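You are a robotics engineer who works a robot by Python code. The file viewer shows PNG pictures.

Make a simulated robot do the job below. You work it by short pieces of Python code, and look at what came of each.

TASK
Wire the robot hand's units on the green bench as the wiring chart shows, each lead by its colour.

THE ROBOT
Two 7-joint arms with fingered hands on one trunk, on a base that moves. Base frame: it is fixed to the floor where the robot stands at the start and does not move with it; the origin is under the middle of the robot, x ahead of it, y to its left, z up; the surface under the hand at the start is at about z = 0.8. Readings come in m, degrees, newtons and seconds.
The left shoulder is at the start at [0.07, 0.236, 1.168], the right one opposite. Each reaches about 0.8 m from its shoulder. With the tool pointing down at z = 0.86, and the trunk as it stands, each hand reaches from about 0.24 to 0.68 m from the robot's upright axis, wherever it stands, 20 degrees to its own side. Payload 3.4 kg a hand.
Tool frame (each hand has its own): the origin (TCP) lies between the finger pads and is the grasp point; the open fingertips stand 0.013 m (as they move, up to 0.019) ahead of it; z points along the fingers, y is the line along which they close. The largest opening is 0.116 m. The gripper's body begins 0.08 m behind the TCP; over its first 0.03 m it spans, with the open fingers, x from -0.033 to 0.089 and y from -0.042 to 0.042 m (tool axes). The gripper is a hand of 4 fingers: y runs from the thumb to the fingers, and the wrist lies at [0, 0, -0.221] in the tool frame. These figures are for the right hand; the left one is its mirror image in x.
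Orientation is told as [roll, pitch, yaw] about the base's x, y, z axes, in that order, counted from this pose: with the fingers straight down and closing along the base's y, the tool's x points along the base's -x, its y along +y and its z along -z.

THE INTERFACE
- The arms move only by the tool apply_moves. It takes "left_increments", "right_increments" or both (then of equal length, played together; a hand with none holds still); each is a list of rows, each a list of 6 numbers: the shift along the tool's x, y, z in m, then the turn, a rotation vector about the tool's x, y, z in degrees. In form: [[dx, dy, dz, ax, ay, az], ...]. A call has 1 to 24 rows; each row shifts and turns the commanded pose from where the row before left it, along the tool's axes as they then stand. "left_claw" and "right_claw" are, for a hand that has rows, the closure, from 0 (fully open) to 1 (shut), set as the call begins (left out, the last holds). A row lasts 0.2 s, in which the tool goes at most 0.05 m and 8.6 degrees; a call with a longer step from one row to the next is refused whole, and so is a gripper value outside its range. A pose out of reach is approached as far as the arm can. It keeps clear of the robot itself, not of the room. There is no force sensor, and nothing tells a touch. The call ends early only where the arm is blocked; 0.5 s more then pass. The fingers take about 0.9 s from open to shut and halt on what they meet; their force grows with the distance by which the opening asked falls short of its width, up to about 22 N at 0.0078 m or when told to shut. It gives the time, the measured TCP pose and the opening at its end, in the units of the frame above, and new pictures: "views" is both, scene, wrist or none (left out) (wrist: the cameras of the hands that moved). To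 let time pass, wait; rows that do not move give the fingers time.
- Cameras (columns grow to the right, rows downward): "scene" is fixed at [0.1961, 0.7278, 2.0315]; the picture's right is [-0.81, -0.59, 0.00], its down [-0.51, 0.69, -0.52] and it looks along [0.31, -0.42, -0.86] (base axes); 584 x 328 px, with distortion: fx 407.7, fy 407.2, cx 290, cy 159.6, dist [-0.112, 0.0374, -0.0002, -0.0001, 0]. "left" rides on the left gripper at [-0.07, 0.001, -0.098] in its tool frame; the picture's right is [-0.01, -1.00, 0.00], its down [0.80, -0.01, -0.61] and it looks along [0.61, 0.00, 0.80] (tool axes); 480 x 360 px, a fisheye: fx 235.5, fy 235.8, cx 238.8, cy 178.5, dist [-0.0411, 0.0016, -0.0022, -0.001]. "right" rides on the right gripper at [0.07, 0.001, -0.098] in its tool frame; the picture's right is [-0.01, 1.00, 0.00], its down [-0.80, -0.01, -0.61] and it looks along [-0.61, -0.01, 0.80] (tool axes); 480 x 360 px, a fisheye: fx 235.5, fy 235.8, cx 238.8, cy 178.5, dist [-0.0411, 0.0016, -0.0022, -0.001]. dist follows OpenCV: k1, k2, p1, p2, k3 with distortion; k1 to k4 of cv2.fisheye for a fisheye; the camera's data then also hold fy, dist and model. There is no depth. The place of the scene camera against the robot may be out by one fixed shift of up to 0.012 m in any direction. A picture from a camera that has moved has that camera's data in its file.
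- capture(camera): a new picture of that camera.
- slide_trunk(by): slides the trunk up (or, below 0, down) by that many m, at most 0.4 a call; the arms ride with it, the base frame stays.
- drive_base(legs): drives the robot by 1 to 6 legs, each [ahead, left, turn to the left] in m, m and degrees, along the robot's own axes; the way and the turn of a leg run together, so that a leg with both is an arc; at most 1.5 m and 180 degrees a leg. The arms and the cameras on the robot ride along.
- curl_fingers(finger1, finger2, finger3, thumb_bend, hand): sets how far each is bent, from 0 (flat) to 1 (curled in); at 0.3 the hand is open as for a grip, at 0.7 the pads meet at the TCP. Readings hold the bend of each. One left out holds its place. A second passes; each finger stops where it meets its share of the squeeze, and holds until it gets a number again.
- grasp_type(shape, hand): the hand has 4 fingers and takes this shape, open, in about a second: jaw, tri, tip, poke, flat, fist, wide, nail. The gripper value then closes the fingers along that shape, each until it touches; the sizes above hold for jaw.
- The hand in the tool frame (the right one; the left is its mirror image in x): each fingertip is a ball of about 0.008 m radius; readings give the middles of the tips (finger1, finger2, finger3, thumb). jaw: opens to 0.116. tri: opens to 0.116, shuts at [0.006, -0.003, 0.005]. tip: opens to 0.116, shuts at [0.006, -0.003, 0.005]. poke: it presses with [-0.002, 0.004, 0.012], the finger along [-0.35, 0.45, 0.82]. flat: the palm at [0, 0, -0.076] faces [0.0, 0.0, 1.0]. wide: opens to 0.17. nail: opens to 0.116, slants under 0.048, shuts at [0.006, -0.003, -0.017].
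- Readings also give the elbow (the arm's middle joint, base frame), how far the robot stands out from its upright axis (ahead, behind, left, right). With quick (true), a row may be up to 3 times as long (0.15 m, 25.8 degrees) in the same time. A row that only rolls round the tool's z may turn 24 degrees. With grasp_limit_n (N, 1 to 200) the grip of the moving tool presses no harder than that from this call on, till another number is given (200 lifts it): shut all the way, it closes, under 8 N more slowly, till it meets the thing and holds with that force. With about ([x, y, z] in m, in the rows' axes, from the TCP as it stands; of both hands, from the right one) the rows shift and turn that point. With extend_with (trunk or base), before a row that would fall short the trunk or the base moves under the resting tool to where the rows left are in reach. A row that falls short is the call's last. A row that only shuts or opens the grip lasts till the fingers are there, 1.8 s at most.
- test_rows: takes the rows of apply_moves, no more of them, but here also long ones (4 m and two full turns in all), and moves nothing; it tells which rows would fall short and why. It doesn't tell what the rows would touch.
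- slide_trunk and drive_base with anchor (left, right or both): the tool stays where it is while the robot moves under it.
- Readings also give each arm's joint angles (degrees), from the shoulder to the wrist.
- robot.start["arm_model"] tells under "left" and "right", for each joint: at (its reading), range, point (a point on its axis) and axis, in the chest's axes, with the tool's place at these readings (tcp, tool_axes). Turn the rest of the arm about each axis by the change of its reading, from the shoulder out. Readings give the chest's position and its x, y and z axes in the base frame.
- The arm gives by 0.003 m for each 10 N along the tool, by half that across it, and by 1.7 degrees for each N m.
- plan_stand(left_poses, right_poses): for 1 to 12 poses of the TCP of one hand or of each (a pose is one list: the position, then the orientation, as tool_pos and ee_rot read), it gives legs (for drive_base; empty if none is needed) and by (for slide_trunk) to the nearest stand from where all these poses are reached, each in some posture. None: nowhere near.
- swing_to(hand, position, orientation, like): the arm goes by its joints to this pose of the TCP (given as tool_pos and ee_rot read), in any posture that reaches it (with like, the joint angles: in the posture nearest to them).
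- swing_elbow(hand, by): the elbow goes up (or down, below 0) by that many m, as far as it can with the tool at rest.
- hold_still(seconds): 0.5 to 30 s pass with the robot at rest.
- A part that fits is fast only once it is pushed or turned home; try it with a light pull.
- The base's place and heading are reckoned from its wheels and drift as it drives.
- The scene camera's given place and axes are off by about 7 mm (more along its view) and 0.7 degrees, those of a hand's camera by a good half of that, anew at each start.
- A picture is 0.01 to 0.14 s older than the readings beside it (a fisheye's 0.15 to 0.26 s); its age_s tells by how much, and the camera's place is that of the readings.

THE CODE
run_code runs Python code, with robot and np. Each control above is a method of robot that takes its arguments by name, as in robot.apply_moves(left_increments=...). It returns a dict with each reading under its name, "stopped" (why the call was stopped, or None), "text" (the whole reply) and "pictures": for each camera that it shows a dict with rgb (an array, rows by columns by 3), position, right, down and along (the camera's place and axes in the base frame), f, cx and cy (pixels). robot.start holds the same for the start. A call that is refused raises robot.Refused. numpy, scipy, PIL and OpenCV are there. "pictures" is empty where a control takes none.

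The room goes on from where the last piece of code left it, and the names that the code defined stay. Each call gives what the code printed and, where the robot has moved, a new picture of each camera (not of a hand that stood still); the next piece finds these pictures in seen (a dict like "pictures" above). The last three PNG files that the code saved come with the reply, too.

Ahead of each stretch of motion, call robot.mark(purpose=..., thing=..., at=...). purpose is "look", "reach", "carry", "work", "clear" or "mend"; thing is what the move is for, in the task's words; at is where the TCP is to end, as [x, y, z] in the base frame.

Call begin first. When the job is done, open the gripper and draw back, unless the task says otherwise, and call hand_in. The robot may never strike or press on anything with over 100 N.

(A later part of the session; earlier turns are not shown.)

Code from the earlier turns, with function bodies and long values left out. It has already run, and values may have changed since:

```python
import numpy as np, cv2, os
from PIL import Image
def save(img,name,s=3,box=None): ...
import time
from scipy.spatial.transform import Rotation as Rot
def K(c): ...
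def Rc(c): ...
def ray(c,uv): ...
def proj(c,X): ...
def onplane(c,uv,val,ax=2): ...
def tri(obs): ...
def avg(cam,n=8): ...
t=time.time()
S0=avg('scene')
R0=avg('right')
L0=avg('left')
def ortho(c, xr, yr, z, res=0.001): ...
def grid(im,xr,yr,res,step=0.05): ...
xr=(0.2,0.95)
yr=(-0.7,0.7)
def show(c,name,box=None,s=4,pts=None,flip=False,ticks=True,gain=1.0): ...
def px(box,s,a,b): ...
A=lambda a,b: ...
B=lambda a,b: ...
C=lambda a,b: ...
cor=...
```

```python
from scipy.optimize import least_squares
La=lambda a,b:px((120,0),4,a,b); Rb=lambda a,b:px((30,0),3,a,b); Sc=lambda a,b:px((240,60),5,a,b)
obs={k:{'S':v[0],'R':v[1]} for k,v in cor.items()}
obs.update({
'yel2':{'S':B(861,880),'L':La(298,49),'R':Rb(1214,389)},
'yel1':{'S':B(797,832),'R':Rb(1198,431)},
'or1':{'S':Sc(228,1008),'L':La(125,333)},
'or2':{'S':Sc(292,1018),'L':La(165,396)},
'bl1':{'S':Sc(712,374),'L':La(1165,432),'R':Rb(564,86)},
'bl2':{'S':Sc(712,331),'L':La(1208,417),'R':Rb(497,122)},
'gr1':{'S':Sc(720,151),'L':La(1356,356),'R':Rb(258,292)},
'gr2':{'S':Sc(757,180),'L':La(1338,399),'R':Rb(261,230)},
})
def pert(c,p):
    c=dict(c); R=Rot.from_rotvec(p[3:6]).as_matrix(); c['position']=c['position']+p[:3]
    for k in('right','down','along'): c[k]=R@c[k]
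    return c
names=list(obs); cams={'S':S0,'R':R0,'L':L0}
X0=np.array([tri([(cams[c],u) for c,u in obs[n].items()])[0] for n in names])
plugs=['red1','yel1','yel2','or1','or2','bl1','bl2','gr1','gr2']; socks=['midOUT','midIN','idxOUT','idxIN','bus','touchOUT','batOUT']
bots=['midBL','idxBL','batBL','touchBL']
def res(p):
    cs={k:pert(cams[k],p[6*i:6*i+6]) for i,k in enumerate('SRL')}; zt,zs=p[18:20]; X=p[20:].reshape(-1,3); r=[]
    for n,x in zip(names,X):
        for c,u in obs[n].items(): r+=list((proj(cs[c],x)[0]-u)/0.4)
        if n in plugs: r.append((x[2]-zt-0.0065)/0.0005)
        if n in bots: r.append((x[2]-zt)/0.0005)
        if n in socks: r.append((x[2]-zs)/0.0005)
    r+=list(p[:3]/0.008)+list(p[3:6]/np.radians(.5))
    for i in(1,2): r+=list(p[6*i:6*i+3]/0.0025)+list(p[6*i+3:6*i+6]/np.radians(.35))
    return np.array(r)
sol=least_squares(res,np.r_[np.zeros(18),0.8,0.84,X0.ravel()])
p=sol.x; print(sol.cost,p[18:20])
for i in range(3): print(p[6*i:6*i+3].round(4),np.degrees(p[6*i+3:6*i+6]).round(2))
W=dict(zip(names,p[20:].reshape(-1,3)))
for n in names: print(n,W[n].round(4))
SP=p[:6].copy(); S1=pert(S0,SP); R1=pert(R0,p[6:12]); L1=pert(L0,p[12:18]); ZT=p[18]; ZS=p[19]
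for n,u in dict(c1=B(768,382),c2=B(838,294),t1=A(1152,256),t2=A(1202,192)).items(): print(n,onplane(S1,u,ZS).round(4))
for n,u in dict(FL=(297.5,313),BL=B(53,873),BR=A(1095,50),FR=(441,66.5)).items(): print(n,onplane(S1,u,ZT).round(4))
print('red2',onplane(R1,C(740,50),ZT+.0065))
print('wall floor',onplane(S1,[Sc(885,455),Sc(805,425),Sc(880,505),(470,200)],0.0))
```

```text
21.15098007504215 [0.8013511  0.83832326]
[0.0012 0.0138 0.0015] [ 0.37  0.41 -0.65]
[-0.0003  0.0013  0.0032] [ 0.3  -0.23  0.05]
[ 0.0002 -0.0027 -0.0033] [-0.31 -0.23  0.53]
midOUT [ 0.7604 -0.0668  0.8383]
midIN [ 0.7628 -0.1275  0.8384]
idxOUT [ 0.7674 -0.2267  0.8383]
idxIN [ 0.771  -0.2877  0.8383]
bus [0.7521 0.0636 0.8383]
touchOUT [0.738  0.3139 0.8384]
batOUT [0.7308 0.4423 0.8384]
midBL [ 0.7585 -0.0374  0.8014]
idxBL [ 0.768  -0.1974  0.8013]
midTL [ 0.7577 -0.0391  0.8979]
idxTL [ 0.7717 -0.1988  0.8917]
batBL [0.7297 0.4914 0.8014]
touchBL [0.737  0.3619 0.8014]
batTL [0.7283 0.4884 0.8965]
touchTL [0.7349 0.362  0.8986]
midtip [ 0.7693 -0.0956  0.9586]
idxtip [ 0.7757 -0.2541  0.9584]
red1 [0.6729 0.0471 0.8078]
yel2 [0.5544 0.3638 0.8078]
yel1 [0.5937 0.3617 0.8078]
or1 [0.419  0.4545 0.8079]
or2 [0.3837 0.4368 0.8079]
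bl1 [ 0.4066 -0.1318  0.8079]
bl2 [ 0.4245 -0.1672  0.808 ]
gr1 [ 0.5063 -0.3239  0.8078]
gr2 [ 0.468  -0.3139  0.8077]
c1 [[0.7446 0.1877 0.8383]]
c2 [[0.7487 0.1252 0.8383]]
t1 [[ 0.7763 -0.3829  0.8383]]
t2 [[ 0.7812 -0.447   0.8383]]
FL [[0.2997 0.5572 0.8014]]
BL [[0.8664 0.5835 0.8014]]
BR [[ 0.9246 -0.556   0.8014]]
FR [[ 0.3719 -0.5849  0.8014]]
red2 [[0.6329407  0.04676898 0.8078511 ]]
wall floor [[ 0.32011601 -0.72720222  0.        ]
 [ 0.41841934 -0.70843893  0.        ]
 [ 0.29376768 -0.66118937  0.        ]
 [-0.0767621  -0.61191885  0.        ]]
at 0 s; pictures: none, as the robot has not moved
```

```python
robot.mark(purpose="reach",thing="red lead's plug",at=[0.633,0.05,0.81])
r=robot.grasp_type(shape='nail',hand='left')
print(r['text'])
ST=r
```

```text
clock: 0.9
left_tool_pos: [0.4476, 0.2878, 1.1551]
left_ee_rot: [-0.1, 0.1, 0.1]
left_grip_width: 0.1161
left_shape: nail
left_bend: [0.3, 0.3, 0.3, 0.3]
left_fingertips: [[-0.0191, 0.066, 0.0054], [0.0192, 0.0661, 0.005], [0.0194, -0.0659, 0.0047], [-0.0198, -0.0657, 0.0047]]
left_joint angles: [113.2, 57.1, -82.4, 95.3, 106.4, -115.3, 132.9]
left_elbow: [0.2238, 0.4503, 1.2441]
right_tool_pos: [0.477, -0.1036, 1.0862]
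right_ee_rot: [-0.1, 0.1, 0.0]
right_grip_width: 0.1156
right_shape: jaw
right_bend: [0.3, 0.3, 0.3, 0.3]
right_fingertips: [[0.019, 0.0657, 0.0053], [-0.0188, 0.0661, 0.0055], [-0.0192, -0.0663, 0.0049], [0.0191, -0.0662, 0.0039]]
right_joint angles: [89.8, 27.1, -64.7, 90.8, -89.9, 115.3, 153.7]
right_elbow: [0.3244, -0.3378, 1.1785]
trunk travel left (down, up): [-0.675, 0.265]
robot x, y, heading: [-0.0013, 0.0016, -0.0]
stands out: [0.543, 0.263, 0.519, 0.411]
chest position: [0.0031, -0.0006, 1.1675]
chest axes: [[1.0, 0.0, -0.0029], [0.0, 1.0, -0.0007], [0.0029, 0.0007, 1.0]]
at 1 s; pictures: scene
```

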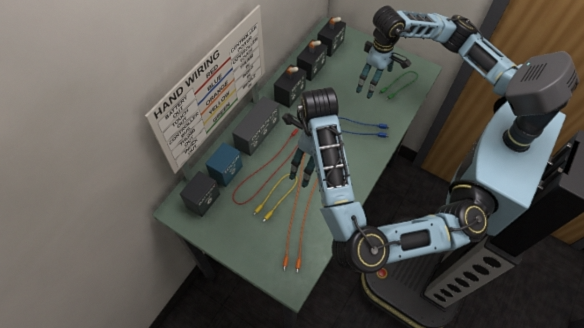

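```python
def gam(c,g=0.5):
    c=dict(c); c['rgb']=(255*(c['rgb']/255.)**g).astype(np.uint8); return c
show(gam(S0),'a.png',(150,100,584,328),3)
show(gam(L0),'b.png',(80,100,480,340),3)
AM=robot.start['arm_model']
RD=np.diag([-1.,1,-1])
def Rof(e): return Rot.from_euler('xyz',e,degrees=True).as_matrix()@RD
def eul(R): return Rot.from_matrix(R@RD).as_euler('xyz',degrees=True)
def fk(h,q):
    m=AM[h]; T=np.eye(4); pts=[]
    for i in range(7):
        a=np.array(m['axis'][i]);a=a/np.linalg.norm(a);pt=np.array(m['point'][i])
        pts.append(T[:3,:3]@pt+T[:3,3])
        R=Rot.from_rotvec(a*np.radians(q[i]-m['at'][i])).as_matrix(); Ti=np.eye(4);Ti[:3,:3]=R;Ti[:3,3]=pt-R@pt; T=T@Ti
    return T[:3,:3]@np.array(m['tcp'])+T[:3,3], T[:3,:3]@np.array(m['tool_axes']).T, np.array(pts)
def toolR(h,head,tilt):
    # heading: direction the held plug points (camera behind); tilt: fingers lean toward it
    f=np.array([np.cos(np.radians(head)),np.sin(np.radians(head)),0]); t=np.radians(tilt)
    z=f*np.sin(t)+np.array([0,0,-np.cos(t)]); fw=f*np.cos(t)+np.array([0,0,np.sin(t)])
    x=fw if h=='left' else -fw
    return np.stack([x,np.cross(z,x),z],1)
def ik(h,pos,R,chest,q0,w=0.0003):
    lo,hi=np.array(AM[h]['range']).T
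    def f(q):
        p,Rq,_=fk(h,q); return np.r_[(p+chest-pos)*100,Rot.from_matrix(Rq@R.T).as_rotvec()*20,w*(q-q0)]
    s=least_squares(f,np.clip(q0,lo+1,hi-1),bounds=(lo+.5,hi-.5)); p,Rq,pts=fk(h,s.x)
    return s.x,np.linalg.norm(p+chest-pos),np.degrees(np.linalg.norm(Rot.from_matrix(Rq@R.T).as_rotvec())),pts[3]+chest
for h in('left','right'):
    p,R,pts=fk(h,AM[h]['at']); print(np.linalg.norm(pts[3]-pts[1]),np.linalg.norm(pts[5]-pts[3]))
```

```text
0.275033834282257 0.304852128088357
0.2749901452779717 0.3048942767583544
at 1 s; pictures: a.png, b.png
```

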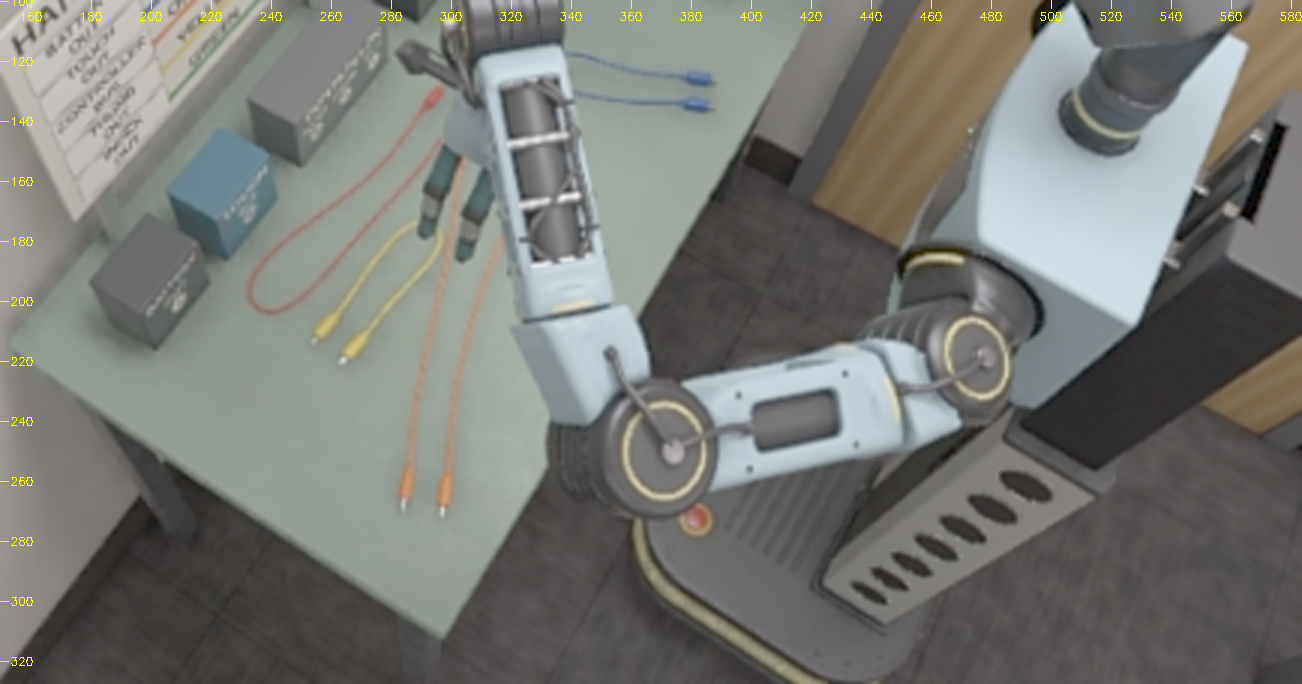

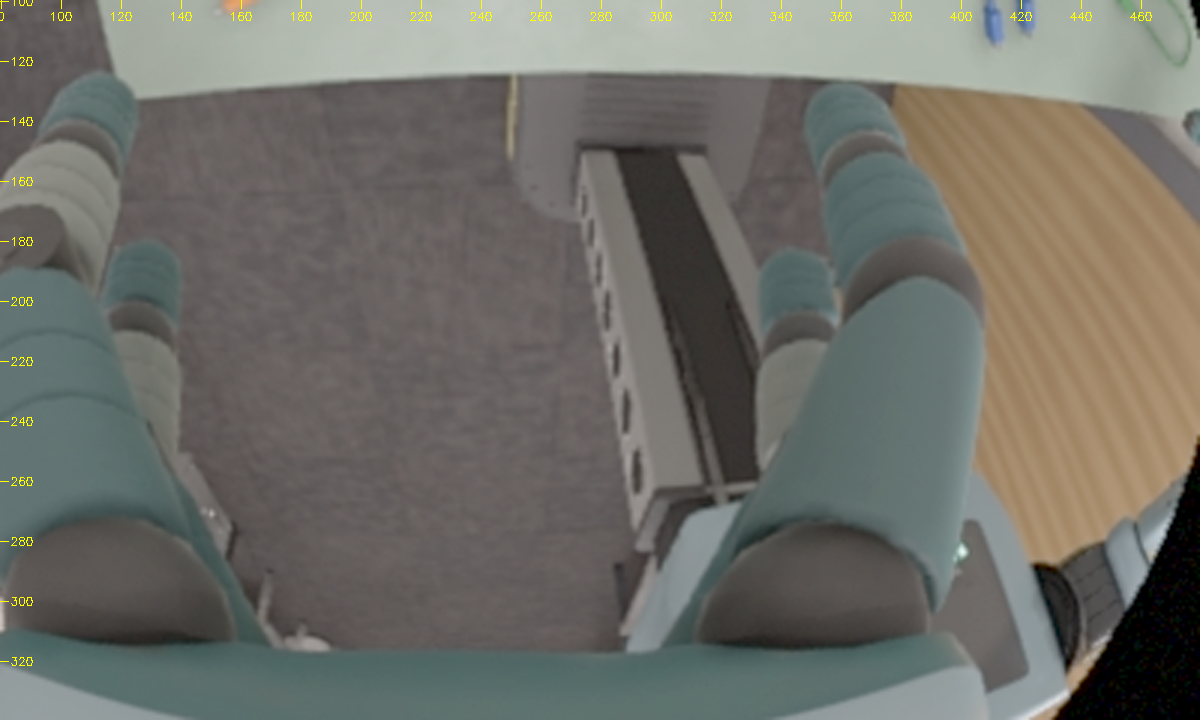

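```python
HD=3.2
SK={'bat':W['batOUT'],'touch':W['touchOUT'],'c1':np.array([0.7450,0.1877,ZS]),'c2':np.array([0.7487,0.1252,ZS]),'bus':W['bus'],
'midOUT':W['midOUT'],'midIN':W['midIN'],'idxOUT':W['idxOUT'],'idxIN':W['idxIN'],'t1':np.array([0.7763,-0.385,ZS]),'t2':np.array([0.780,-0.447,ZS])}
W['red2']=np.array([0.633,0.0468,0.8078])
PH={'red1':-89,'red2':-90,'bl1':207,'bl2':207,'or1':115,'or2':117,'yel1':88,'yel2':88,'gr1':77,'gr2':76}
tasks=[('left','red1'),('left','red2'),('left','bat'),('left','c1'),('left','c2'),('left','touch'),('left','bus'),('left','or1'),('left','bl1'),
('right','bl1'),('right','bl2'),('right','touch'),('right','c1'),('right','c2'),('right','or1'),('right','or2'),('right','bus'),('right','t2'),('right','t1'),('right','yel1'),('right','yel2'),('right','idxIN'),('right','gr1'),('right','gr2'),('right','midIN')]
def tp(n): return (W[n],PH[n]) if n in PH else (SK[n]-[0.02,0,0],HD)
for base,tilt in(((0.15,0.08),0),((0.15,0.08),25),((0.17,0.13),25)):
    ch=np.array([base[0]+.003,base[1],1.1675]); print(base,tilt)
    for h,n in tasks:
        P_,hd=tp(n); R=toolR(h,hd,tilt); wr=P_-R[:,2]*.221; sh=ch+[0.0666,0.236 if h=='left' else -.236,0]
        best=None
        for j7 in(-120,0,120):
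            q0=np.array([50,30,-50,70,60,-70,j7]) if h=='left' else np.array([50,30,-50,70,-60,70,j7])
            s=ik(h,P_,R,ch,q0.astype(float))
            if best is None or s[1]+s[2]/100<best[1]+best[2]/100-1e-4: best=s
        print('  ',h,n,round(np.linalg.norm(wr-sh),3),best[0].round(),round(best[1],3),round(best[2],1),best[3].round(2))
```

```text
(0.15, 0.08) 0
   left red1 0.545 [  62.   -5.  -68.   52.   53.  -89. -128.] 0.0 0.0 [0.46 0.27 1.05]
   left red2 0.512 [  58.    2.  -70.   67.   54.  -93. -121.] 0.0 0.0 [0.46 0.3  1.03]
   left bat 0.519 [ 53.  41. -45.  65.  58. -94. -75.] 0.0 0.0 [0.41 0.48 1.05]
   left c1 0.533 [ 59.  10. -52.  58.  48. -97. -52.] 0.0 0.0 [0.46 0.34 1.04]
   left c2 0.554 [ 63.  -1. -55.  46.  47. -94. -50.] 0.0 0.0 [0.47 0.29 1.06]
   left touch 0.51 [ 54.  28. -48.  68.  52. -97. -61.] 0.0 0.0 [0.44 0.43 1.04]
   left bus 0.581 [ 75. -20. -63.  11.  56. -82. -56.] 0.001 0.2 [0.46 0.2  1.12]
   left or1 0.28 [ 43. 103. -80. 134.  71. -59.  63.] 0.0 0.0 [0.2  0.59 1.2 ]
   left bl1 0.505 [  53.  -22.  -90.   75.   54.  -92. -147.] 0.005 1.6 [0.41 0.18 1.02]
   right bl1 0.234 [  -6.   55.  -29.  143. -137.  100.  -60.] 0.002 0.4 [ 0.23 -0.37  1.  ]
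   right bl2 0.248 [  30.   78.  -64.  141. -122.   79.  -54.] 0.0 0.0 [ 0.27 -0.42  1.1 ]
   right touch 0.693 [  75.  -22.  -90.   34. -104.   64.  145.] 0.063 17.7 [ 0.45 -0.03  1.11]
   right c1 0.621 [ 77. -22. -90.  21. -99.  75. 131.] 0.02 6.1 [ 0.46 -0.03  1.11]
   right c2 0.592 [  77.  -22.  -82.   11. -105.   79.  121.] 0.006 1.7 [ 0.46 -0.03  1.12]
   right or1 0.657 [  51.  -22.  -90.   71. -131.   68.   68.] 0.085 24.3 [ 0.41 -0.03  1.02]
   right or2 0.631 [  47.  -22.  -90.   75. -134.   73.   69.] 0.075 22.1 [ 0.4  -0.03  1.  ]
   right bus 0.568 [  76.   -5.  -83.   34. -105.   83.  126.] 0.0 0.0 [ 0.48 -0.11  1.1 ]
   right t2 0.623 [  76.   33.  -70.   11. -105.   75.   64.] 0.02 6.1 [ 0.46 -0.28  1.12]
   right t1 0.593 [  76.   28.  -66.   11. -109.   79.   69.] 0.006 1.9 [ 0.47 -0.26  1.12]
   right yel1 0.654 [  67.  -22.  -90.   50. -113.   68.   76.] 0.055 15.8 [ 0.44 -0.03  1.07]
   right yel2 0.634 [  65.  -22.  -90.   55. -115.   70.   81.] 0.049 14.4 [ 0.44 -0.03  1.07]
   right idxIN 0.558 [  72.   35.  -73.   43. -105.   84.   93.] 0.0 0.0 [ 0.45 -0.29  1.1 ]
   right gr1 0.36 [  37.   89.  -62.  115. -102.   67.   41.] 0.0 0.0 [ 0.25 -0.43  1.15]
   right gr2 0.325 [  38.   96.  -68.  123. -104.   63.   46.] 0.0 0.0 [ 0.23 -0.43  1.17]
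   right midIN 0.535 [  69.   26.  -72.   57. -110.   87.  116.] 0.0 0.0 [ 0.46 -0.25  1.09]
(0.15, 0.08) 25
   left red1 0.51 [  51.   11.  -59.   68.   65.  -75. -135.] 0.0 0.0 [0.44 0.34 1.01]
   left red2 0.477 [  48.   16.  -61.   81.   63.  -76. -129.] 0.0 0.0 [0.43 0.37 1.  ]
   left bat 0.435 [ 30.  54. -32.  94.  49. -72. -64.] 0.0 0.0 [0.33 0.53 1.03]
   left c1 0.452 [ 40.  18. -46.  89.  23. -88. -44.] 0.0 0.0 [0.41 0.38 0.98]
   left c2 0.477 [ 45.   9. -51.  81.  20. -88. -40.] 0.0 0.0 [0.43 0.33 0.99]
   left touch 0.425 [ 33.  36. -37.  97.  33. -83. -53.] 0.0 0.0 [0.37 0.46 0.99]
   left bus 0.509 [ 50.  -1. -55.  69.  19. -86. -36.] 0.0 0.0 [0.44 0.29 1.  ]
   left or1 0.292 [ 22.  80. -54. 131.  55. -98.  77.] 0.0 0.0 [0.26 0.58 1.11]
   left bl1 0.513 [  48.  -18.  -78.   67.   68.  -88. -164.] 0.0 0.0 [0.41 0.21 1.  ]
   right bl1 0.321 [  45.   54.  -75.  124. -107.  105.  -47.] 0.0 0.0 [ 0.36 -0.36  1.04]
   right bl2 0.331 [  45.   59.  -72.  122. -106.  104.  -55.] 0.0 0.0 [ 0.34 -0.38  1.06]
   right touch 0.63 [  70.  -22.  -90.   42. -132.   61.  159.] 0.04 10.6 [ 0.45 -0.03  1.09]
   right c1 0.549 [  64.  -13.  -75.   49. -143.   75.  150.] 0.0 0.0 [ 0.46 -0.07  1.06]
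   right c2 0.515 [  56.   -1.  -65.   66. -151.   81.  145.] 0.0 0.0 [ 0.45 -0.12  1.03]
   right or1 0.599 [  51.  -22.  -90.   65. -118.   54.   61.] 0.051 12.7 [ 0.41 -0.03  1.02]
   right or2 0.572 [  48.  -22.  -90.   69. -121.   58.   62.] 0.04 10.4 [ 0.4  -0.03  1.01]
   right bus 0.488 [  50.    8.  -58.   77. -153.   84.  139.] 0.0 0.0 [ 0.44 -0.17  1.01]
   right t2 0.552 [ 59.  55. -59.  48. -99.  58.  73.] 0.0 0.0 [ 0.38 -0.37  1.09]
   right t1 0.518 [  51.   57.  -53.   65. -109.   60.   89.] 0.0 0.0 [ 0.36 -0.37  1.08]
   right yel1 0.586 [  65.  -22.  -90.   44. -104.   53.   67.] 0.017 4.3 [ 0.44 -0.03  1.07]
   right yel2 0.563 [  63.  -22.  -90.   50. -109.   56.   74.] 0.009 2.4 [ 0.44 -0.03  1.06]
   right idxIN 0.477 [  44.   52.  -45.   81. -123.   66.  106.] 0.0 0.0 [ 0.36 -0.36  1.05]
   right gr1 0.404 [ 33.  95. -66. 103. -63.  51.   5.] 0.0 0.0 [ 0.23 -0.43  1.17]
   right gr2 0.372 [ 28. 103. -67. 112. -60.  43.   4.] 0.0 0.0 [ 0.21 -0.43  1.2 ]
   right midIN 0.449 [  41.   34.  -44.   90. -143.   80.  123.] 0.0 0.0 [ 0.39 -0.29  1.  ]
(0.17, 0.13) 25
   left red1 0.512 [  51.    5.  -61.   67.   61.  -74. -130.] 0.0 0.0 [0.46 0.36 1.01]
   left red2 0.481 [  48.   10.  -64.   80.   60.  -75. -124.] 0.0 0.0 [0.45 0.39 0.99]
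   left bat 0.406 [ 26.  50. -31. 103.  42. -77. -57.] 0.0 0.0 [0.34 0.57 1.01]
   left c1 0.452 [ 40.  12. -49.  89.  18. -91. -39.] 0.0 0.0 [0.43 0.4  0.97]
   left c2 0.484 [ 45.   2. -54.  79.  17. -90. -35.] 0.0 0.0 [0.45 0.35 0.99]
   left touch 0.41 [ 32.  31. -39. 102.  27. -88. -48.] 0.0 0.0 [0.39 0.49 0.97]
   left bus 0.52 [ 51.  -8. -58.  64.  17. -86. -31.] 0.0 0.0 [0.46 0.3  1.01]
   left or1 0.271 [  -2.   62.  -31.  136.   43. -114.   77.] 0.0 0.0 [0.26 0.6  1.03]
   left bl1 0.544 [  57.  -22.  -90.   63.   80.  -75. -159.] 0.011 3.3 [0.44 0.23 1.04]
   right bl1 0.297 [  39.   66.  -71.  130. -108.  102.  -53.] 0.0 0.0 [ 0.33 -0.34  1.07]
   right bl2 0.312 [  39.   70.  -68.  126. -107.  100.  -61.] 0.0 0.0 [ 0.32 -0.36  1.08]
   right touch 0.58 [  71.  -22.  -90.   42. -131.   68.  158.] 0.012 3.3 [0.47 0.02 1.09]
   right c1 0.504 [  53.   -2.  -65.   71. -155.   85.  147.] 0.0 0.0 [ 0.47 -0.07  1.01]
   right c2 0.474 [  47.    8.  -58.   82. -157.   87.  141.] 0.0 0.0 [ 0.45 -0.12  0.99]
   right or1 0.547 [  52.  -22.  -90.   67. -118.   62.   63.] 0.022 5.9 [0.43 0.02 1.02]
   right or2 0.521 [  48.  -22.  -90.   72. -121.   67.   65.] 0.012 3.4 [0.42 0.02 1.01]
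   right bus 0.451 [  42.   16.  -52.   89. -155.   87.  136.] 0.0 0.0 [ 0.43 -0.16  0.98]
   right t2 0.565 [ 61.  56. -61.  38. -91.  58.  62.] 0.0 0.0 [ 0.4  -0.32  1.1 ]
   right t1 0.526 [  51.   62.  -54.   62. -101.   58.   81.] 0.0 0.0 [ 0.37 -0.34  1.09]
   right yel1 0.537 [  49.  -19.  -65.   55. -133.   71.   63.] 0.0 0.0 [0.44 0.01 1.01]
   right yel2 0.514 [  38.  -19.  -60.   66. -145.   78.   65.] 0.0 0.0 [0.41 0.   0.98]
   right idxIN 0.476 [  42.   60.  -46.   81. -116.   62.  101.] 0.0 0.0 [ 0.36 -0.33  1.07]
   right gr1 0.426 [ 31.  99. -67.  97. -54.  53.  -7.] 0.0 0.0 [ 0.24 -0.38  1.19]
   right gr2 0.396 [ 26. 106. -69. 106. -49.  45. -11.] 0.0 0.0 [ 0.23 -0.38  1.22]
   right midIN 0.431 [  35.   42.  -39.   96. -139.   78.  120.] 0.0 0.0 [ 0.38 -0.28  1.  ]
at 1 s; pictures: none, as the robot has not moved
```

```python
def upd(r):
    global ST
    if 'left_tool_pos' in r: ST=r
    return r
def cur(h): return np.array(ST[h+'_tool_pos'],float),Rof(ST[h+'_ee_rot'])
def headtilt(h,R):
    y=R[:,1]; # closing axis
    f=np.cross(y,[0,0,1.]) if h=='right' else -np.cross(y,[0,0,1.])
    f/=np.linalg.norm(f); return np.degrees(np.arctan2(f[1],f[0])),np.degrees(np.arctan2(R[:,2]@f,-R[2,2]))
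def torows(p0,R0,poses):
    rows=[]
    for p,R in poses:
        rows.append([float(v) for v in np.r_[R0.T@(p-p0),np.degrees(Rot.from_matrix(R0.T@R).as_rotvec())]]); p0,R0=p,R
    return rows
def path(h,wps,h0=None,vmax=0.04,amax=8.3,smooth=True,start=None):
    # wps: list of (pos,heading,tilt); headings are taken unwrapped from h0
    p0,R0=cur(h) if start is None else start
    hh,tt=headtilt(h,R0)
    ref=wps[0][1] if h0 is None else h0
    hh+=360*round((ref-hh)/360)
    Q=np.array([np.r_[p0,hh,tt]]+[np.r_[w[0],w[1],w[2]] for w in wps])
    if smooth and len(Q)>2:
        for _ in range(3):
            N=[Q[0]]
            for i in range(len(Q)-1):
                if i>0: N.append(.75*Q[i]+.25*Q[i+1])
                if i<len(Q)-2: N.append(.25*Q[i]+.75*Q[i+1])
            N.append(Q[-1]); Q=np.array(N)
    d=np.diff(Q,axis=0); c=np.maximum(np.linalg.norm(d[:,:3],axis=1)/vmax,np.hypot(d[:,3],d[:,4])/amax)+1e-9
    s=np.r_[0,np.cumsum(c)]; n=max(1,int(np.ceil(s[-1])))
    ss=np.linspace(0,s[-1],n+1)[1:]
    q=np.stack([np.interp(ss,s,Q[:,j]) for j in range(5)],1)
    E=toolR(h,hh,tt).T@R0; ev=Rot.from_matrix(E).as_rotvec()
    poses=[(a[:3],toolR(h,a[3],a[4])@Rot.from_rotvec(ev*(1-(i+1)/n)).as_matrix()) for i,a in enumerate(q)]
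    return torows(p0,R0,poses)
def brief(h):
    p,R=cur(h); print(h,'pos',p,'head/tilt',np.round(headtilt(h,R),1),'rot',ST[h+'_ee_rot'],'w',ST[h+'_grip_width'],'q',ST[h+'_joint angles'],'elbow',ST[h+'_elbow'],'t',ST['clock'],'stopped',ST['stopped'])
def play(h,rows,claw=None,**kw):
    n=int(np.ceil(len(rows)/24)); k=int(np.ceil(len(rows)/n))
    for i in range(0,len(rows),k):
        a={h+'_increments':rows[i:i+k]}
        if claw is not None and i==0: a[h+'_claw']=claw
        r=upd(robot.apply_moves(**a,**kw))
        if r['stopped']: print('STOPPED',r['text']); break
    brief(h); return r
def test(h,rows):
    for i in range(0,1):
        if len(rows)>24:
            # merge pairs
            R=np.eye(3);p=np.zeros(3);ps=[]
            for r in rows:
                p=p+R@np.array(r[:3]);R=R@Rot.from_rotvec(np.radians(r[3:])).as_matrix();ps.append((p,R))
            idx=np.unique(np.round(np.linspace(0,len(ps)-1,24)).astype(int)); rows=torows(np.zeros(3),np.eye(3),[ps[j] for j in idx])
        r=robot.test_rows(**{h+'_increments':rows}); print(r['text'])
print(headtilt('left',cur('left')[1]),headtilt('right',cur('right')[1]))
rows=path('left',[([0.40,0.40,1.06],-10,20)],h0=180); print(len(rows)); test('left',rows)
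```

```text
(np.float64(-179.8998254669862), np.float64(0.1000003046169558)) (np.float64(0.00017453301380864817), np.float64(-0.10000030461695582))
24
every row is in reach
left fingertips at the last pose, as now bent (base frame): [[0.372, 0.337, 1.048], [0.407, 0.331, 1.061], [0.43, 0.461, 1.061], [0.395, 0.467, 1.048]]
at 1 s; pictures: scene
```

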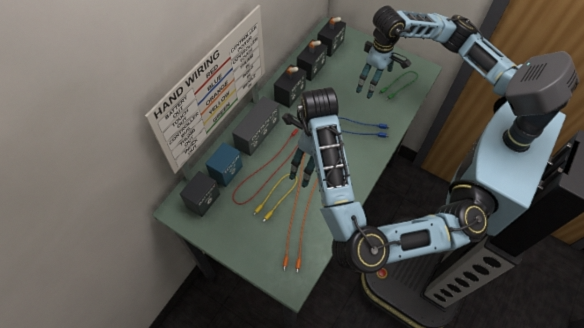

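```python
robot.mark(purpose="reach",thing="red lead's plug (waiting place, facing the units)",at=[0.40,0.40,1.06])
r=play('left',rows,claw=0.78)
print(r['text'])
```

```text
left pos [0.3981 0.3994 1.0596] head/tilt [-10.   19.9] rot [0.0, 19.9, 170.0] w 0.0259 q [110.3, 99.4, -88.3, 123.8, 94.2, -90.5, -75.0] elbow [0.0508, 0.5122, 1.1616] t 7.0 stopped None
clock: 7.0
left_tool_pos: [0.3981, 0.3994, 1.0596]
left_ee_rot: [0.0, 19.9, 170.0]
left_grip_width: 0.0259
left_shape: nail
left_bend: [0.65, 0.65, 0.65, 0.48]
left_fingertips: [[-0.019, 0.021, -0.0174], [0.019, 0.0208, -0.0176], [0.0189, -0.021, -0.0168], [-0.0193, -0.0206, -0.0181]]
left_joint angles: [110.3, 99.4, -88.3, 123.8, 94.2, -90.5, -75.0]
left_elbow: [0.0508, 0.5122, 1.1616]
right_tool_pos: [0.477, -0.1033, 1.0862]
right_ee_rot: [-0.1, 0.1, 0.0]
right_grip_width: 0.1156
right_shape: jaw
right_bend: [0.3, 0.3, 0.3, 0.3]
right_fingertips: [[0.019, 0.0657, 0.0053], [-0.0188, 0.0661, 0.0055], [-0.0192, -0.0663, 0.0049], [0.0191, -0.0662, 0.0039]]
right_joint angles: [90.1, 26.9, -64.6, 90.3, -89.8, 115.5, 153.5]
right_elbow: [0.3296, -0.3359, 1.1769]
left joints allow a turn about the tool's z of: [90.0, -240.0]
trunk travel left (down, up): [-0.675, 0.265]
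robot x, y, heading: [-0.0013, 0.0016, -0.0]
stands out: [0.524, 0.263, 0.573, 0.41]
chest position: [0.0028, 0.0018, 1.1656]
chest axes: [[1.0, 0.0, -0.0023], [0.0, 1.0, -0.0011], [0.0023, 0.0011, 1.0]]
at 7 s; pictures: scene, left
```

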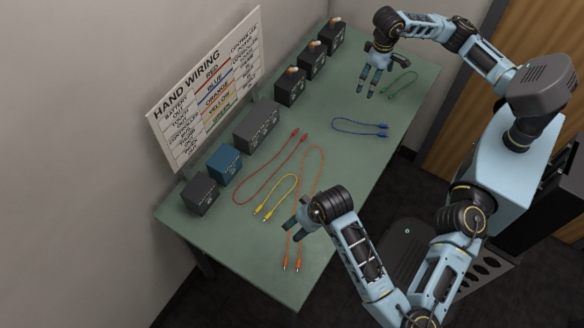

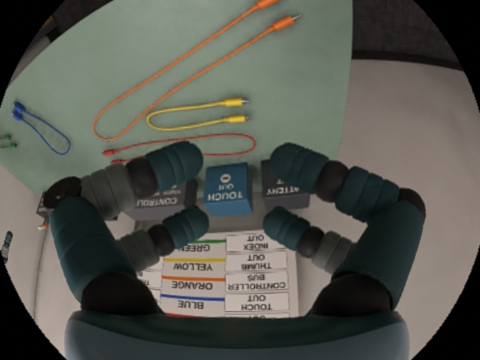

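```python
def shot(cam,n=6):
    p=avg(cam,n)
    if cam!='scene':
        p['tp'],p['tR']=cur(cam); p['tips']=np.array(ST[cam+'_fingertips'])
    return p
L2=shot('left'); S2=shot('scene')
tips=L2['tips']@L2['tR'].T+L2['tp']
show(L2,'a.png',(40,110,440,330),3.5,pts=proj(L2,tips),flip=True,gain=1.4)
def totool(c):
    c=dict(c); R=c['tR']; c['position']=R.T@(c['position']-c['tp'])
    for k in('right','down','along'): c[k]=R.T@c[k]
    return c
Lt=totool(L2); print(Lt['position'],Lt['right'],Lt['down'],Lt['along'])
def planeview(c,o,u,v,wu,wv,res):
    a=np.arange(-wu/2,wu/2,res); b=np.arange(-wv/2,wv/2,res); A_,B_=np.meshgrid(a,b)
    X=np.array(o)+A_.reshape(-1,1)*np.array(u)+B_.reshape(-1,1)*np.array(v); uv=proj(c,X).astype(np.float32)
    return cv2.remap(c['rgb'],uv[:,0].reshape(A_.shape),uv[:,1].reshape(A_.shape),cv2.INTER_CUBIC)
im=planeview(Lt,[-0.019,0,-0.04],[0,1,0],[0,0,1],0.2,0.1,0.0002); 
for i in range(0,1000,50): cv2.line(im,(i,0),(i,6),(255,255,0))
for i in range(0,500,50): cv2.line(im,(0,i),(6,i),(255,255,0))
Image.fromarray(np.clip(im*1.5,0,255).astype(np.uint8)).save('b.png')
S2c=pert(S2,SP)
nrm=np.array([np.cos(np.radians(HD)),np.sin(np.radians(HD)),0]); rgt=np.array([nrm[1],-nrm[0],0])
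im1=planeview(S2c,SK['c2']+[0,0,.012],rgt,[0,0,-1],0.24,0.11,0.0004)
im2=planeview(S2c,(SK['t1']+SK['t2'])/2+[0,0,.012],rgt,[0,0,-1],0.24,0.11,0.0004)
im3=planeview(S2c,[0.875,0.18,1.08],rgt,[0,0,-1],0.6,0.4,0.0005)
Image.fromarray(np.clip(np.vstack([np.hstack([im1,im2])[:,:1200],im3[:,:1200]])*1.4,0,255).astype(np.uint8)).save('c.png')
```

```text
[-0.07041362  0.00087833 -0.09589333] [-0.00820126 -1.00004871  0.00160425] [ 0.79446674 -0.00753655 -0.6073455 ] [ 0.60729455 -0.00367133  0.79444866]
at 7 s; pictures: a.png, b.png, c.png
```

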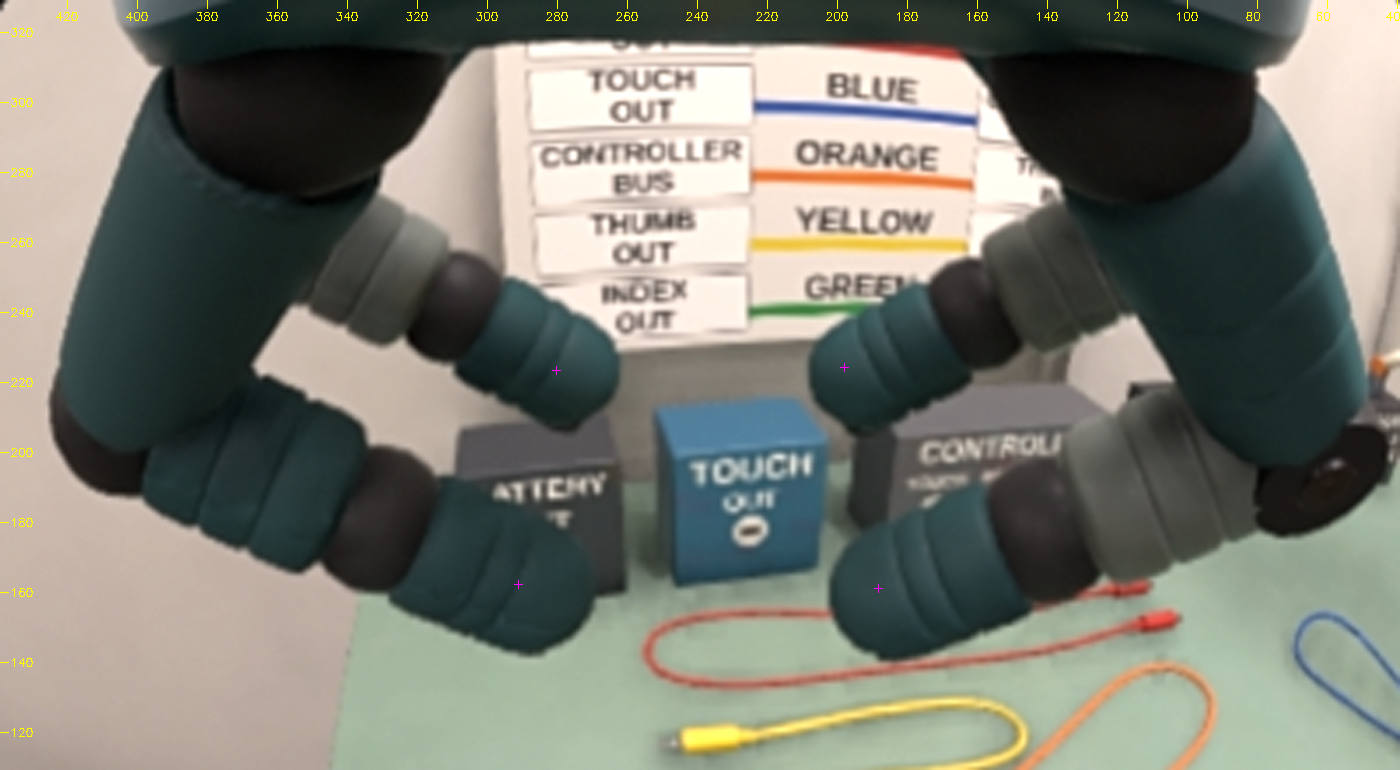

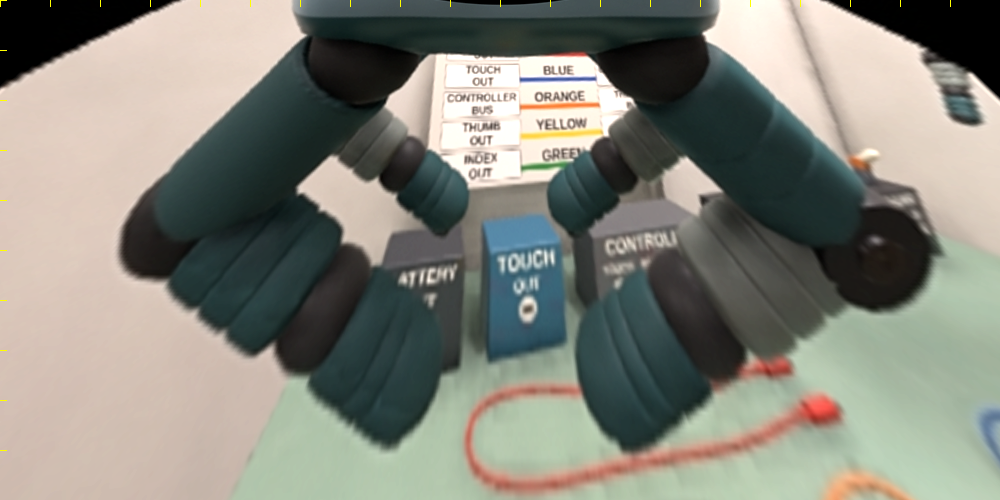

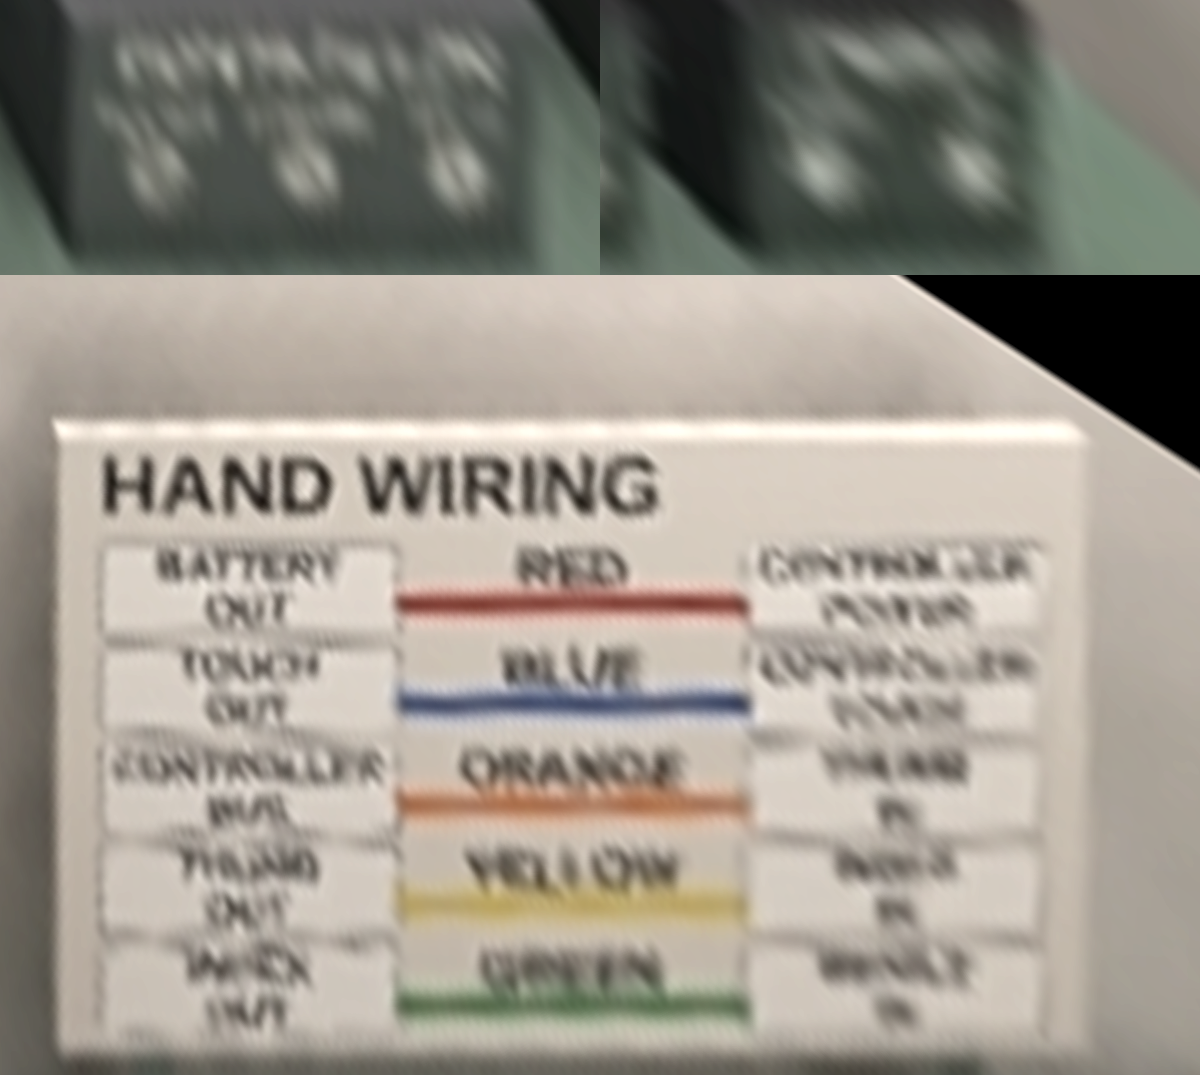

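```python
def dirv(hd): return np.array([np.cos(np.radians(hd)),np.sin(np.radians(hd)),0])
def tp(n):
    if n in PH: return W[n]-0.021*dirv(PH[n])+[0,0,-0.016],PH[n]
    return SK[n]-0.036*dirv(HD)+[0,0,-0.017],HD
def chk(base,tasks,dz=0,bh=0):
    ch=np.array([.003,0,1.1675+dz]); print(base,dz,bh); Rb_=Rot.from_euler('z',bh,degrees=True).as_matrix()
    for h,n in tasks:
        P_,hd=tp(n); P_=Rb_.T@(P_-[base[0],base[1],0]); R=toolR(h,hd-bh,0); wr=P_-R[:,2]*.221; sh=ch+[0.0666,0.236 if h=='left' else -.236,0]
        best=None
        for j7 in(-120,0,120):
            q0=np.array([60,30,-70,70,80,-80,j7]) if h=='left' else np.array([60,30,-70,70,-80,80,j7])
            s=ik(h,P_,R,ch,q0.astype(float))
            if best is None or s[1]+s[2]/100<best[1]+best[2]/100-1e-4: best=s
        print('  ',h,n,round(np.linalg.norm(wr-sh),3),best[0].round(),round(best[1],3),round(best[2],1),best[3].round(2))
T1=[('right',n) for n in('gr1','gr2','idxOUT','midIN','idxIN','t1','t2')]+[('left',n) for n in('red1','red2','bat','touch','c1','c2','bus','or1','bl1','bl2')]
chk((0.16,-0.02),T1)
chk((0.17,0.22),[('right',n) for n in('yel1','yel2','or1','or2','c1','c2','bl1')])
chk((0.12,0.12),[('right',n) for n in('yel1','yel2','or1','or2')],bh=25)
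chk((0.16,-0.02),[('right',n) for n in('yel1','yel2','or1','or2')],bh=50)
```

```text
(0.16, -0.02) 0 0
   right gr1 0.325 [  45.   82.  -74.  123. -112.   70.   58.] 0.0 0.0 [ 0.12 -0.5   1.13]
   right gr2 0.291 [  46.   87.  -79.  132. -115.   68.   64.] 0.0 0.0 [ 0.11 -0.51  1.14]
   right idxOUT 0.518 [  66.   30.  -73.   65. -110.   86.  120.] 0.0 0.0 [ 0.3  -0.35  1.08]
   right midIN 0.528 [  68.   17.  -75.   60. -112.   86.  128.] 0.0 0.0 [ 0.32 -0.29  1.07]
   right idxIN 0.522 [  67.   36.  -73.   63. -108.   84.  112.] 0.0 0.0 [ 0.29 -0.37  1.08]
   right t1 0.542 [  69.   41.  -74.   53. -104.   82.   98.] 0.0 0.0 [ 0.28 -0.4   1.09]
   right t2 0.564 [  71.   40.  -77.   39. -100.   80.   85.] 0.0 0.0 [ 0.29 -0.39  1.1 ]
   left red1 0.492 [  64.   22.  -81.   75.   67.  -83. -126.] 0.0 0.0 [0.31 0.31 1.06]
   left red2 0.457 [  62.   27.  -81.   88.   66.  -85. -120.] 0.0 0.0 [0.3  0.33 1.05]
   left bat 0.531 [ 62.  54. -66.  58.  76. -82. -85.] 0.0 0.0 [0.23 0.44 1.09]
   left touch 0.498 [ 60.  48. -67.  73.  71. -85. -65.] 0.0 0.0 [0.25 0.42 1.08]
   left c1 0.496 [ 62.  33. -68.  74.  66. -88. -51.] 0.0 0.0 [0.29 0.36 1.06]
   left c2 0.508 [ 63.  24. -70.  69.  64. -89. -46.] 0.0 0.0 [0.31 0.32 1.06]
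   left bus 0.526 [ 65.  14. -71.  61.  63. -89. -43.] 0.0 0.0 [0.32 0.27 1.06]
   left or1 0.334 [ 56. 106. -93. 121.  78. -55.  43.] 0.0 0.0 [0.03 0.51 1.19]
   left bl1 0.42 [  63.   -2.  -99.   99.   62.  -87. -140.] 0.0 0.0 [0.31 0.2  1.04]
   left bl2 0.457 [  63.   -9.  -98.   88.   64.  -86. -144.] 0.0 0.0 [0.31 0.16 1.05]
(0.17, 0.22) 0 0
   right yel1 0.525 [  52.  -13.  -71.   61. -135.   93.   68.] 0.0 0.0 [ 0.28 -0.15  1.02]
   right yel2 0.501 [  43.  -12.  -66.   72. -145.  100.   70.] 0.0 0.0 [ 0.26 -0.15  0.98]
   right or1 0.513 [  50.  -22.  -90.   73. -130.   91.   69.] 0.007 2.3 [ 0.26 -0.11  1.01]
   right or2 0.486 [  42.  -22.  -88.   77. -138.   99.   68.] 0.0 0.0 [ 0.23 -0.11  0.99]
   right c1 0.526 [  67.    9.  -76.   61. -115.   88.  137.] 0.0 0.0 [ 0.32 -0.25  1.07]
   right c2 0.509 [  64.   19.  -73.   69. -115.   89.  133.] 0.0 0.0 [ 0.32 -0.3   1.06]
   right bl1 0.264 [  48.   99.  -88.  138. -118.   60.  -70.] 0.0 0.0 [ 0.06 -0.51  1.18]
(0.12, 0.12) 0 25
   right yel1 0.533 [  58.    1.  -67.   58. -128.   90.   77.] 0.0 0.0 [ 0.31 -0.22  1.03]
   right yel2 0.513 [  50.    0.  -61.   67. -137.   96.   80.] 0.0 0.0 [ 0.29 -0.21  1.  ]
   right or1 0.543 [  56.  -20.  -76.   52. -130.   89.   68.] 0.0 0.0 [ 0.28 -0.12  1.04]
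   right or2 0.519 [  47.  -18.  -71.   64. -141.   96.   70.] 0.0 0.0 [ 0.26 -0.13  1.  ]
(0.16, -0.02) 0 50
   right yel1 0.527 [  66.   16.  -79.   61. -112.   82.   96.] 0.0 0.0 [ 0.32 -0.29  1.06]
   right yel2 0.515 [  64.   15.  -78.   66. -114.   84.  102.] 0.0 0.0 [ 0.32 -0.28  1.06]
   right or1 0.577 [  70.  -22.  -86.   23. -108.   78.   71.] 0.0 0.0 [ 0.3  -0.11  1.09]
   right or2 0.558 [  63.  -16.  -77.   42. -122.   84.   80.] 0.0 0.0 [ 0.3  -0.14  1.06]
at 7 s; pictures: none, as the robot has not moved
```

```python
robot.mark(purpose="reach",thing="green lead's plug",at=[0.502,-0.344,0.80])
r=upd(robot.drive_base(legs=[[0.17,-0.02,0]])); print(r['text'])
r=upd(robot.grasp_type(shape='nail',hand='right'))
brief('right')
```

```text
clock: 9.3
left_tool_pos: [0.5726, 0.3768, 1.0606]
left_ee_rot: [0.0, 19.9, 169.9]
left_grip_width: 0.0259
left_shape: nail
left_bend: [0.65, 0.65, 0.65, 0.48]
left_fingertips: [[-0.019, 0.021, -0.0174], [0.019, 0.0208, -0.0176], [0.0189, -0.021, -0.0168], [-0.0193, -0.0206, -0.0181]]
left_joint angles: [110.4, 99.4, -88.2, 123.8, 94.3, -90.6, -74.9]
left_elbow: [0.2299, 0.4913, 1.1591]
right_tool_pos: [0.6481, -0.1253, 1.0878]
right_ee_rot: [-0.1, 0.1, -0.1]
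right_grip_width: 0.1156
right_shape: jaw
right_bend: [0.3, 0.3, 0.3, 0.3]
right_fingertips: [[0.019, 0.0657, 0.0053], [-0.0188, 0.0661, 0.0055], [-0.0192, -0.0663, 0.0049], [0.0191, -0.0662, 0.0039]]
right_joint angles: [90.1, 26.9, -64.6, 90.4, -89.8, 115.5, 153.5]
right_elbow: [0.4981, -0.359, 1.1779]
trunk travel left (down, up): [-0.672, 0.268]
robot x, y, heading: [0.1755, -0.0194, -0.3]
stands out: [0.523, 0.263, 0.573, 0.409]
chest position: [0.1748, -0.0193, 1.1662]
chest axes: [[1.0, -0.0021, -0.0017], [0.0021, 1.0, -0.0012], [0.0017, 0.0012, 1.0]]
right pos [ 0.6487 -0.1253  1.0857] head/tilt [-0.1 -0.1] rot [-0.1, 0.1, -0.1] w 0.1156 q [90.1, 26.9, -64.6, 90.3, -89.8, 115.5, 153.5] elbow [0.4981, -0.359, 1.1779] t 10.2 stopped None
at 10 s; pictures: scene, right, left
```

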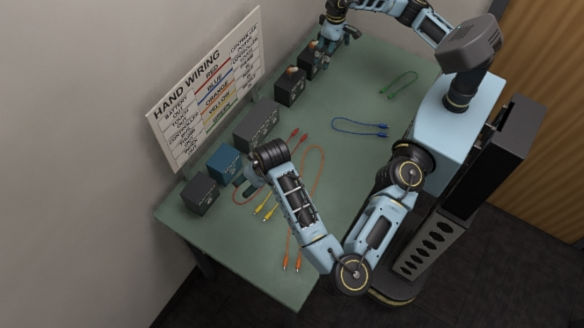

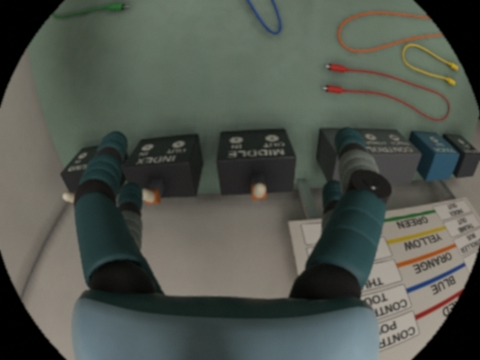

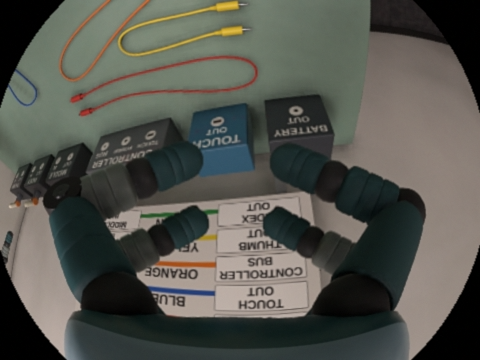

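```python
L3=shot('left');R3=shot('right')
show(L3,'a.png',(0,0,350,230),4,flip=True,gain=1.4)
show(R3,'b.png',(60,40,480,220),3.5,flip=True,gain=1.6)
L3c=pert(L3,np.zeros(6))
im1=planeview(L3c,SK['c2']+[0,0,.012],rgt,[0,0,-1],0.24,0.11,0.0004)
im2=planeview(L3c,(SK['bat']+SK['touch'])/2+[0,0,.012],rgt,[0,0,-1],0.24,0.11,0.0004)
im3=planeview(L3c,[0.88,0.0,1.05],rgt,[0,0,-1],0.24,0.3,0.0004)
im4=planeview(R3,[0.88,0.1,1.08],rgt,[0,0,-1],0.24,0.3,0.0004)
Image.fromarray(np.clip(np.vstack([np.hstack([im2,im1]),np.hstack([im3,im4])])*1.4,0,255).astype(np.uint8)).save('c.png')
```

```text
at 10 s; pictures: a.png, b.png, c.png
```

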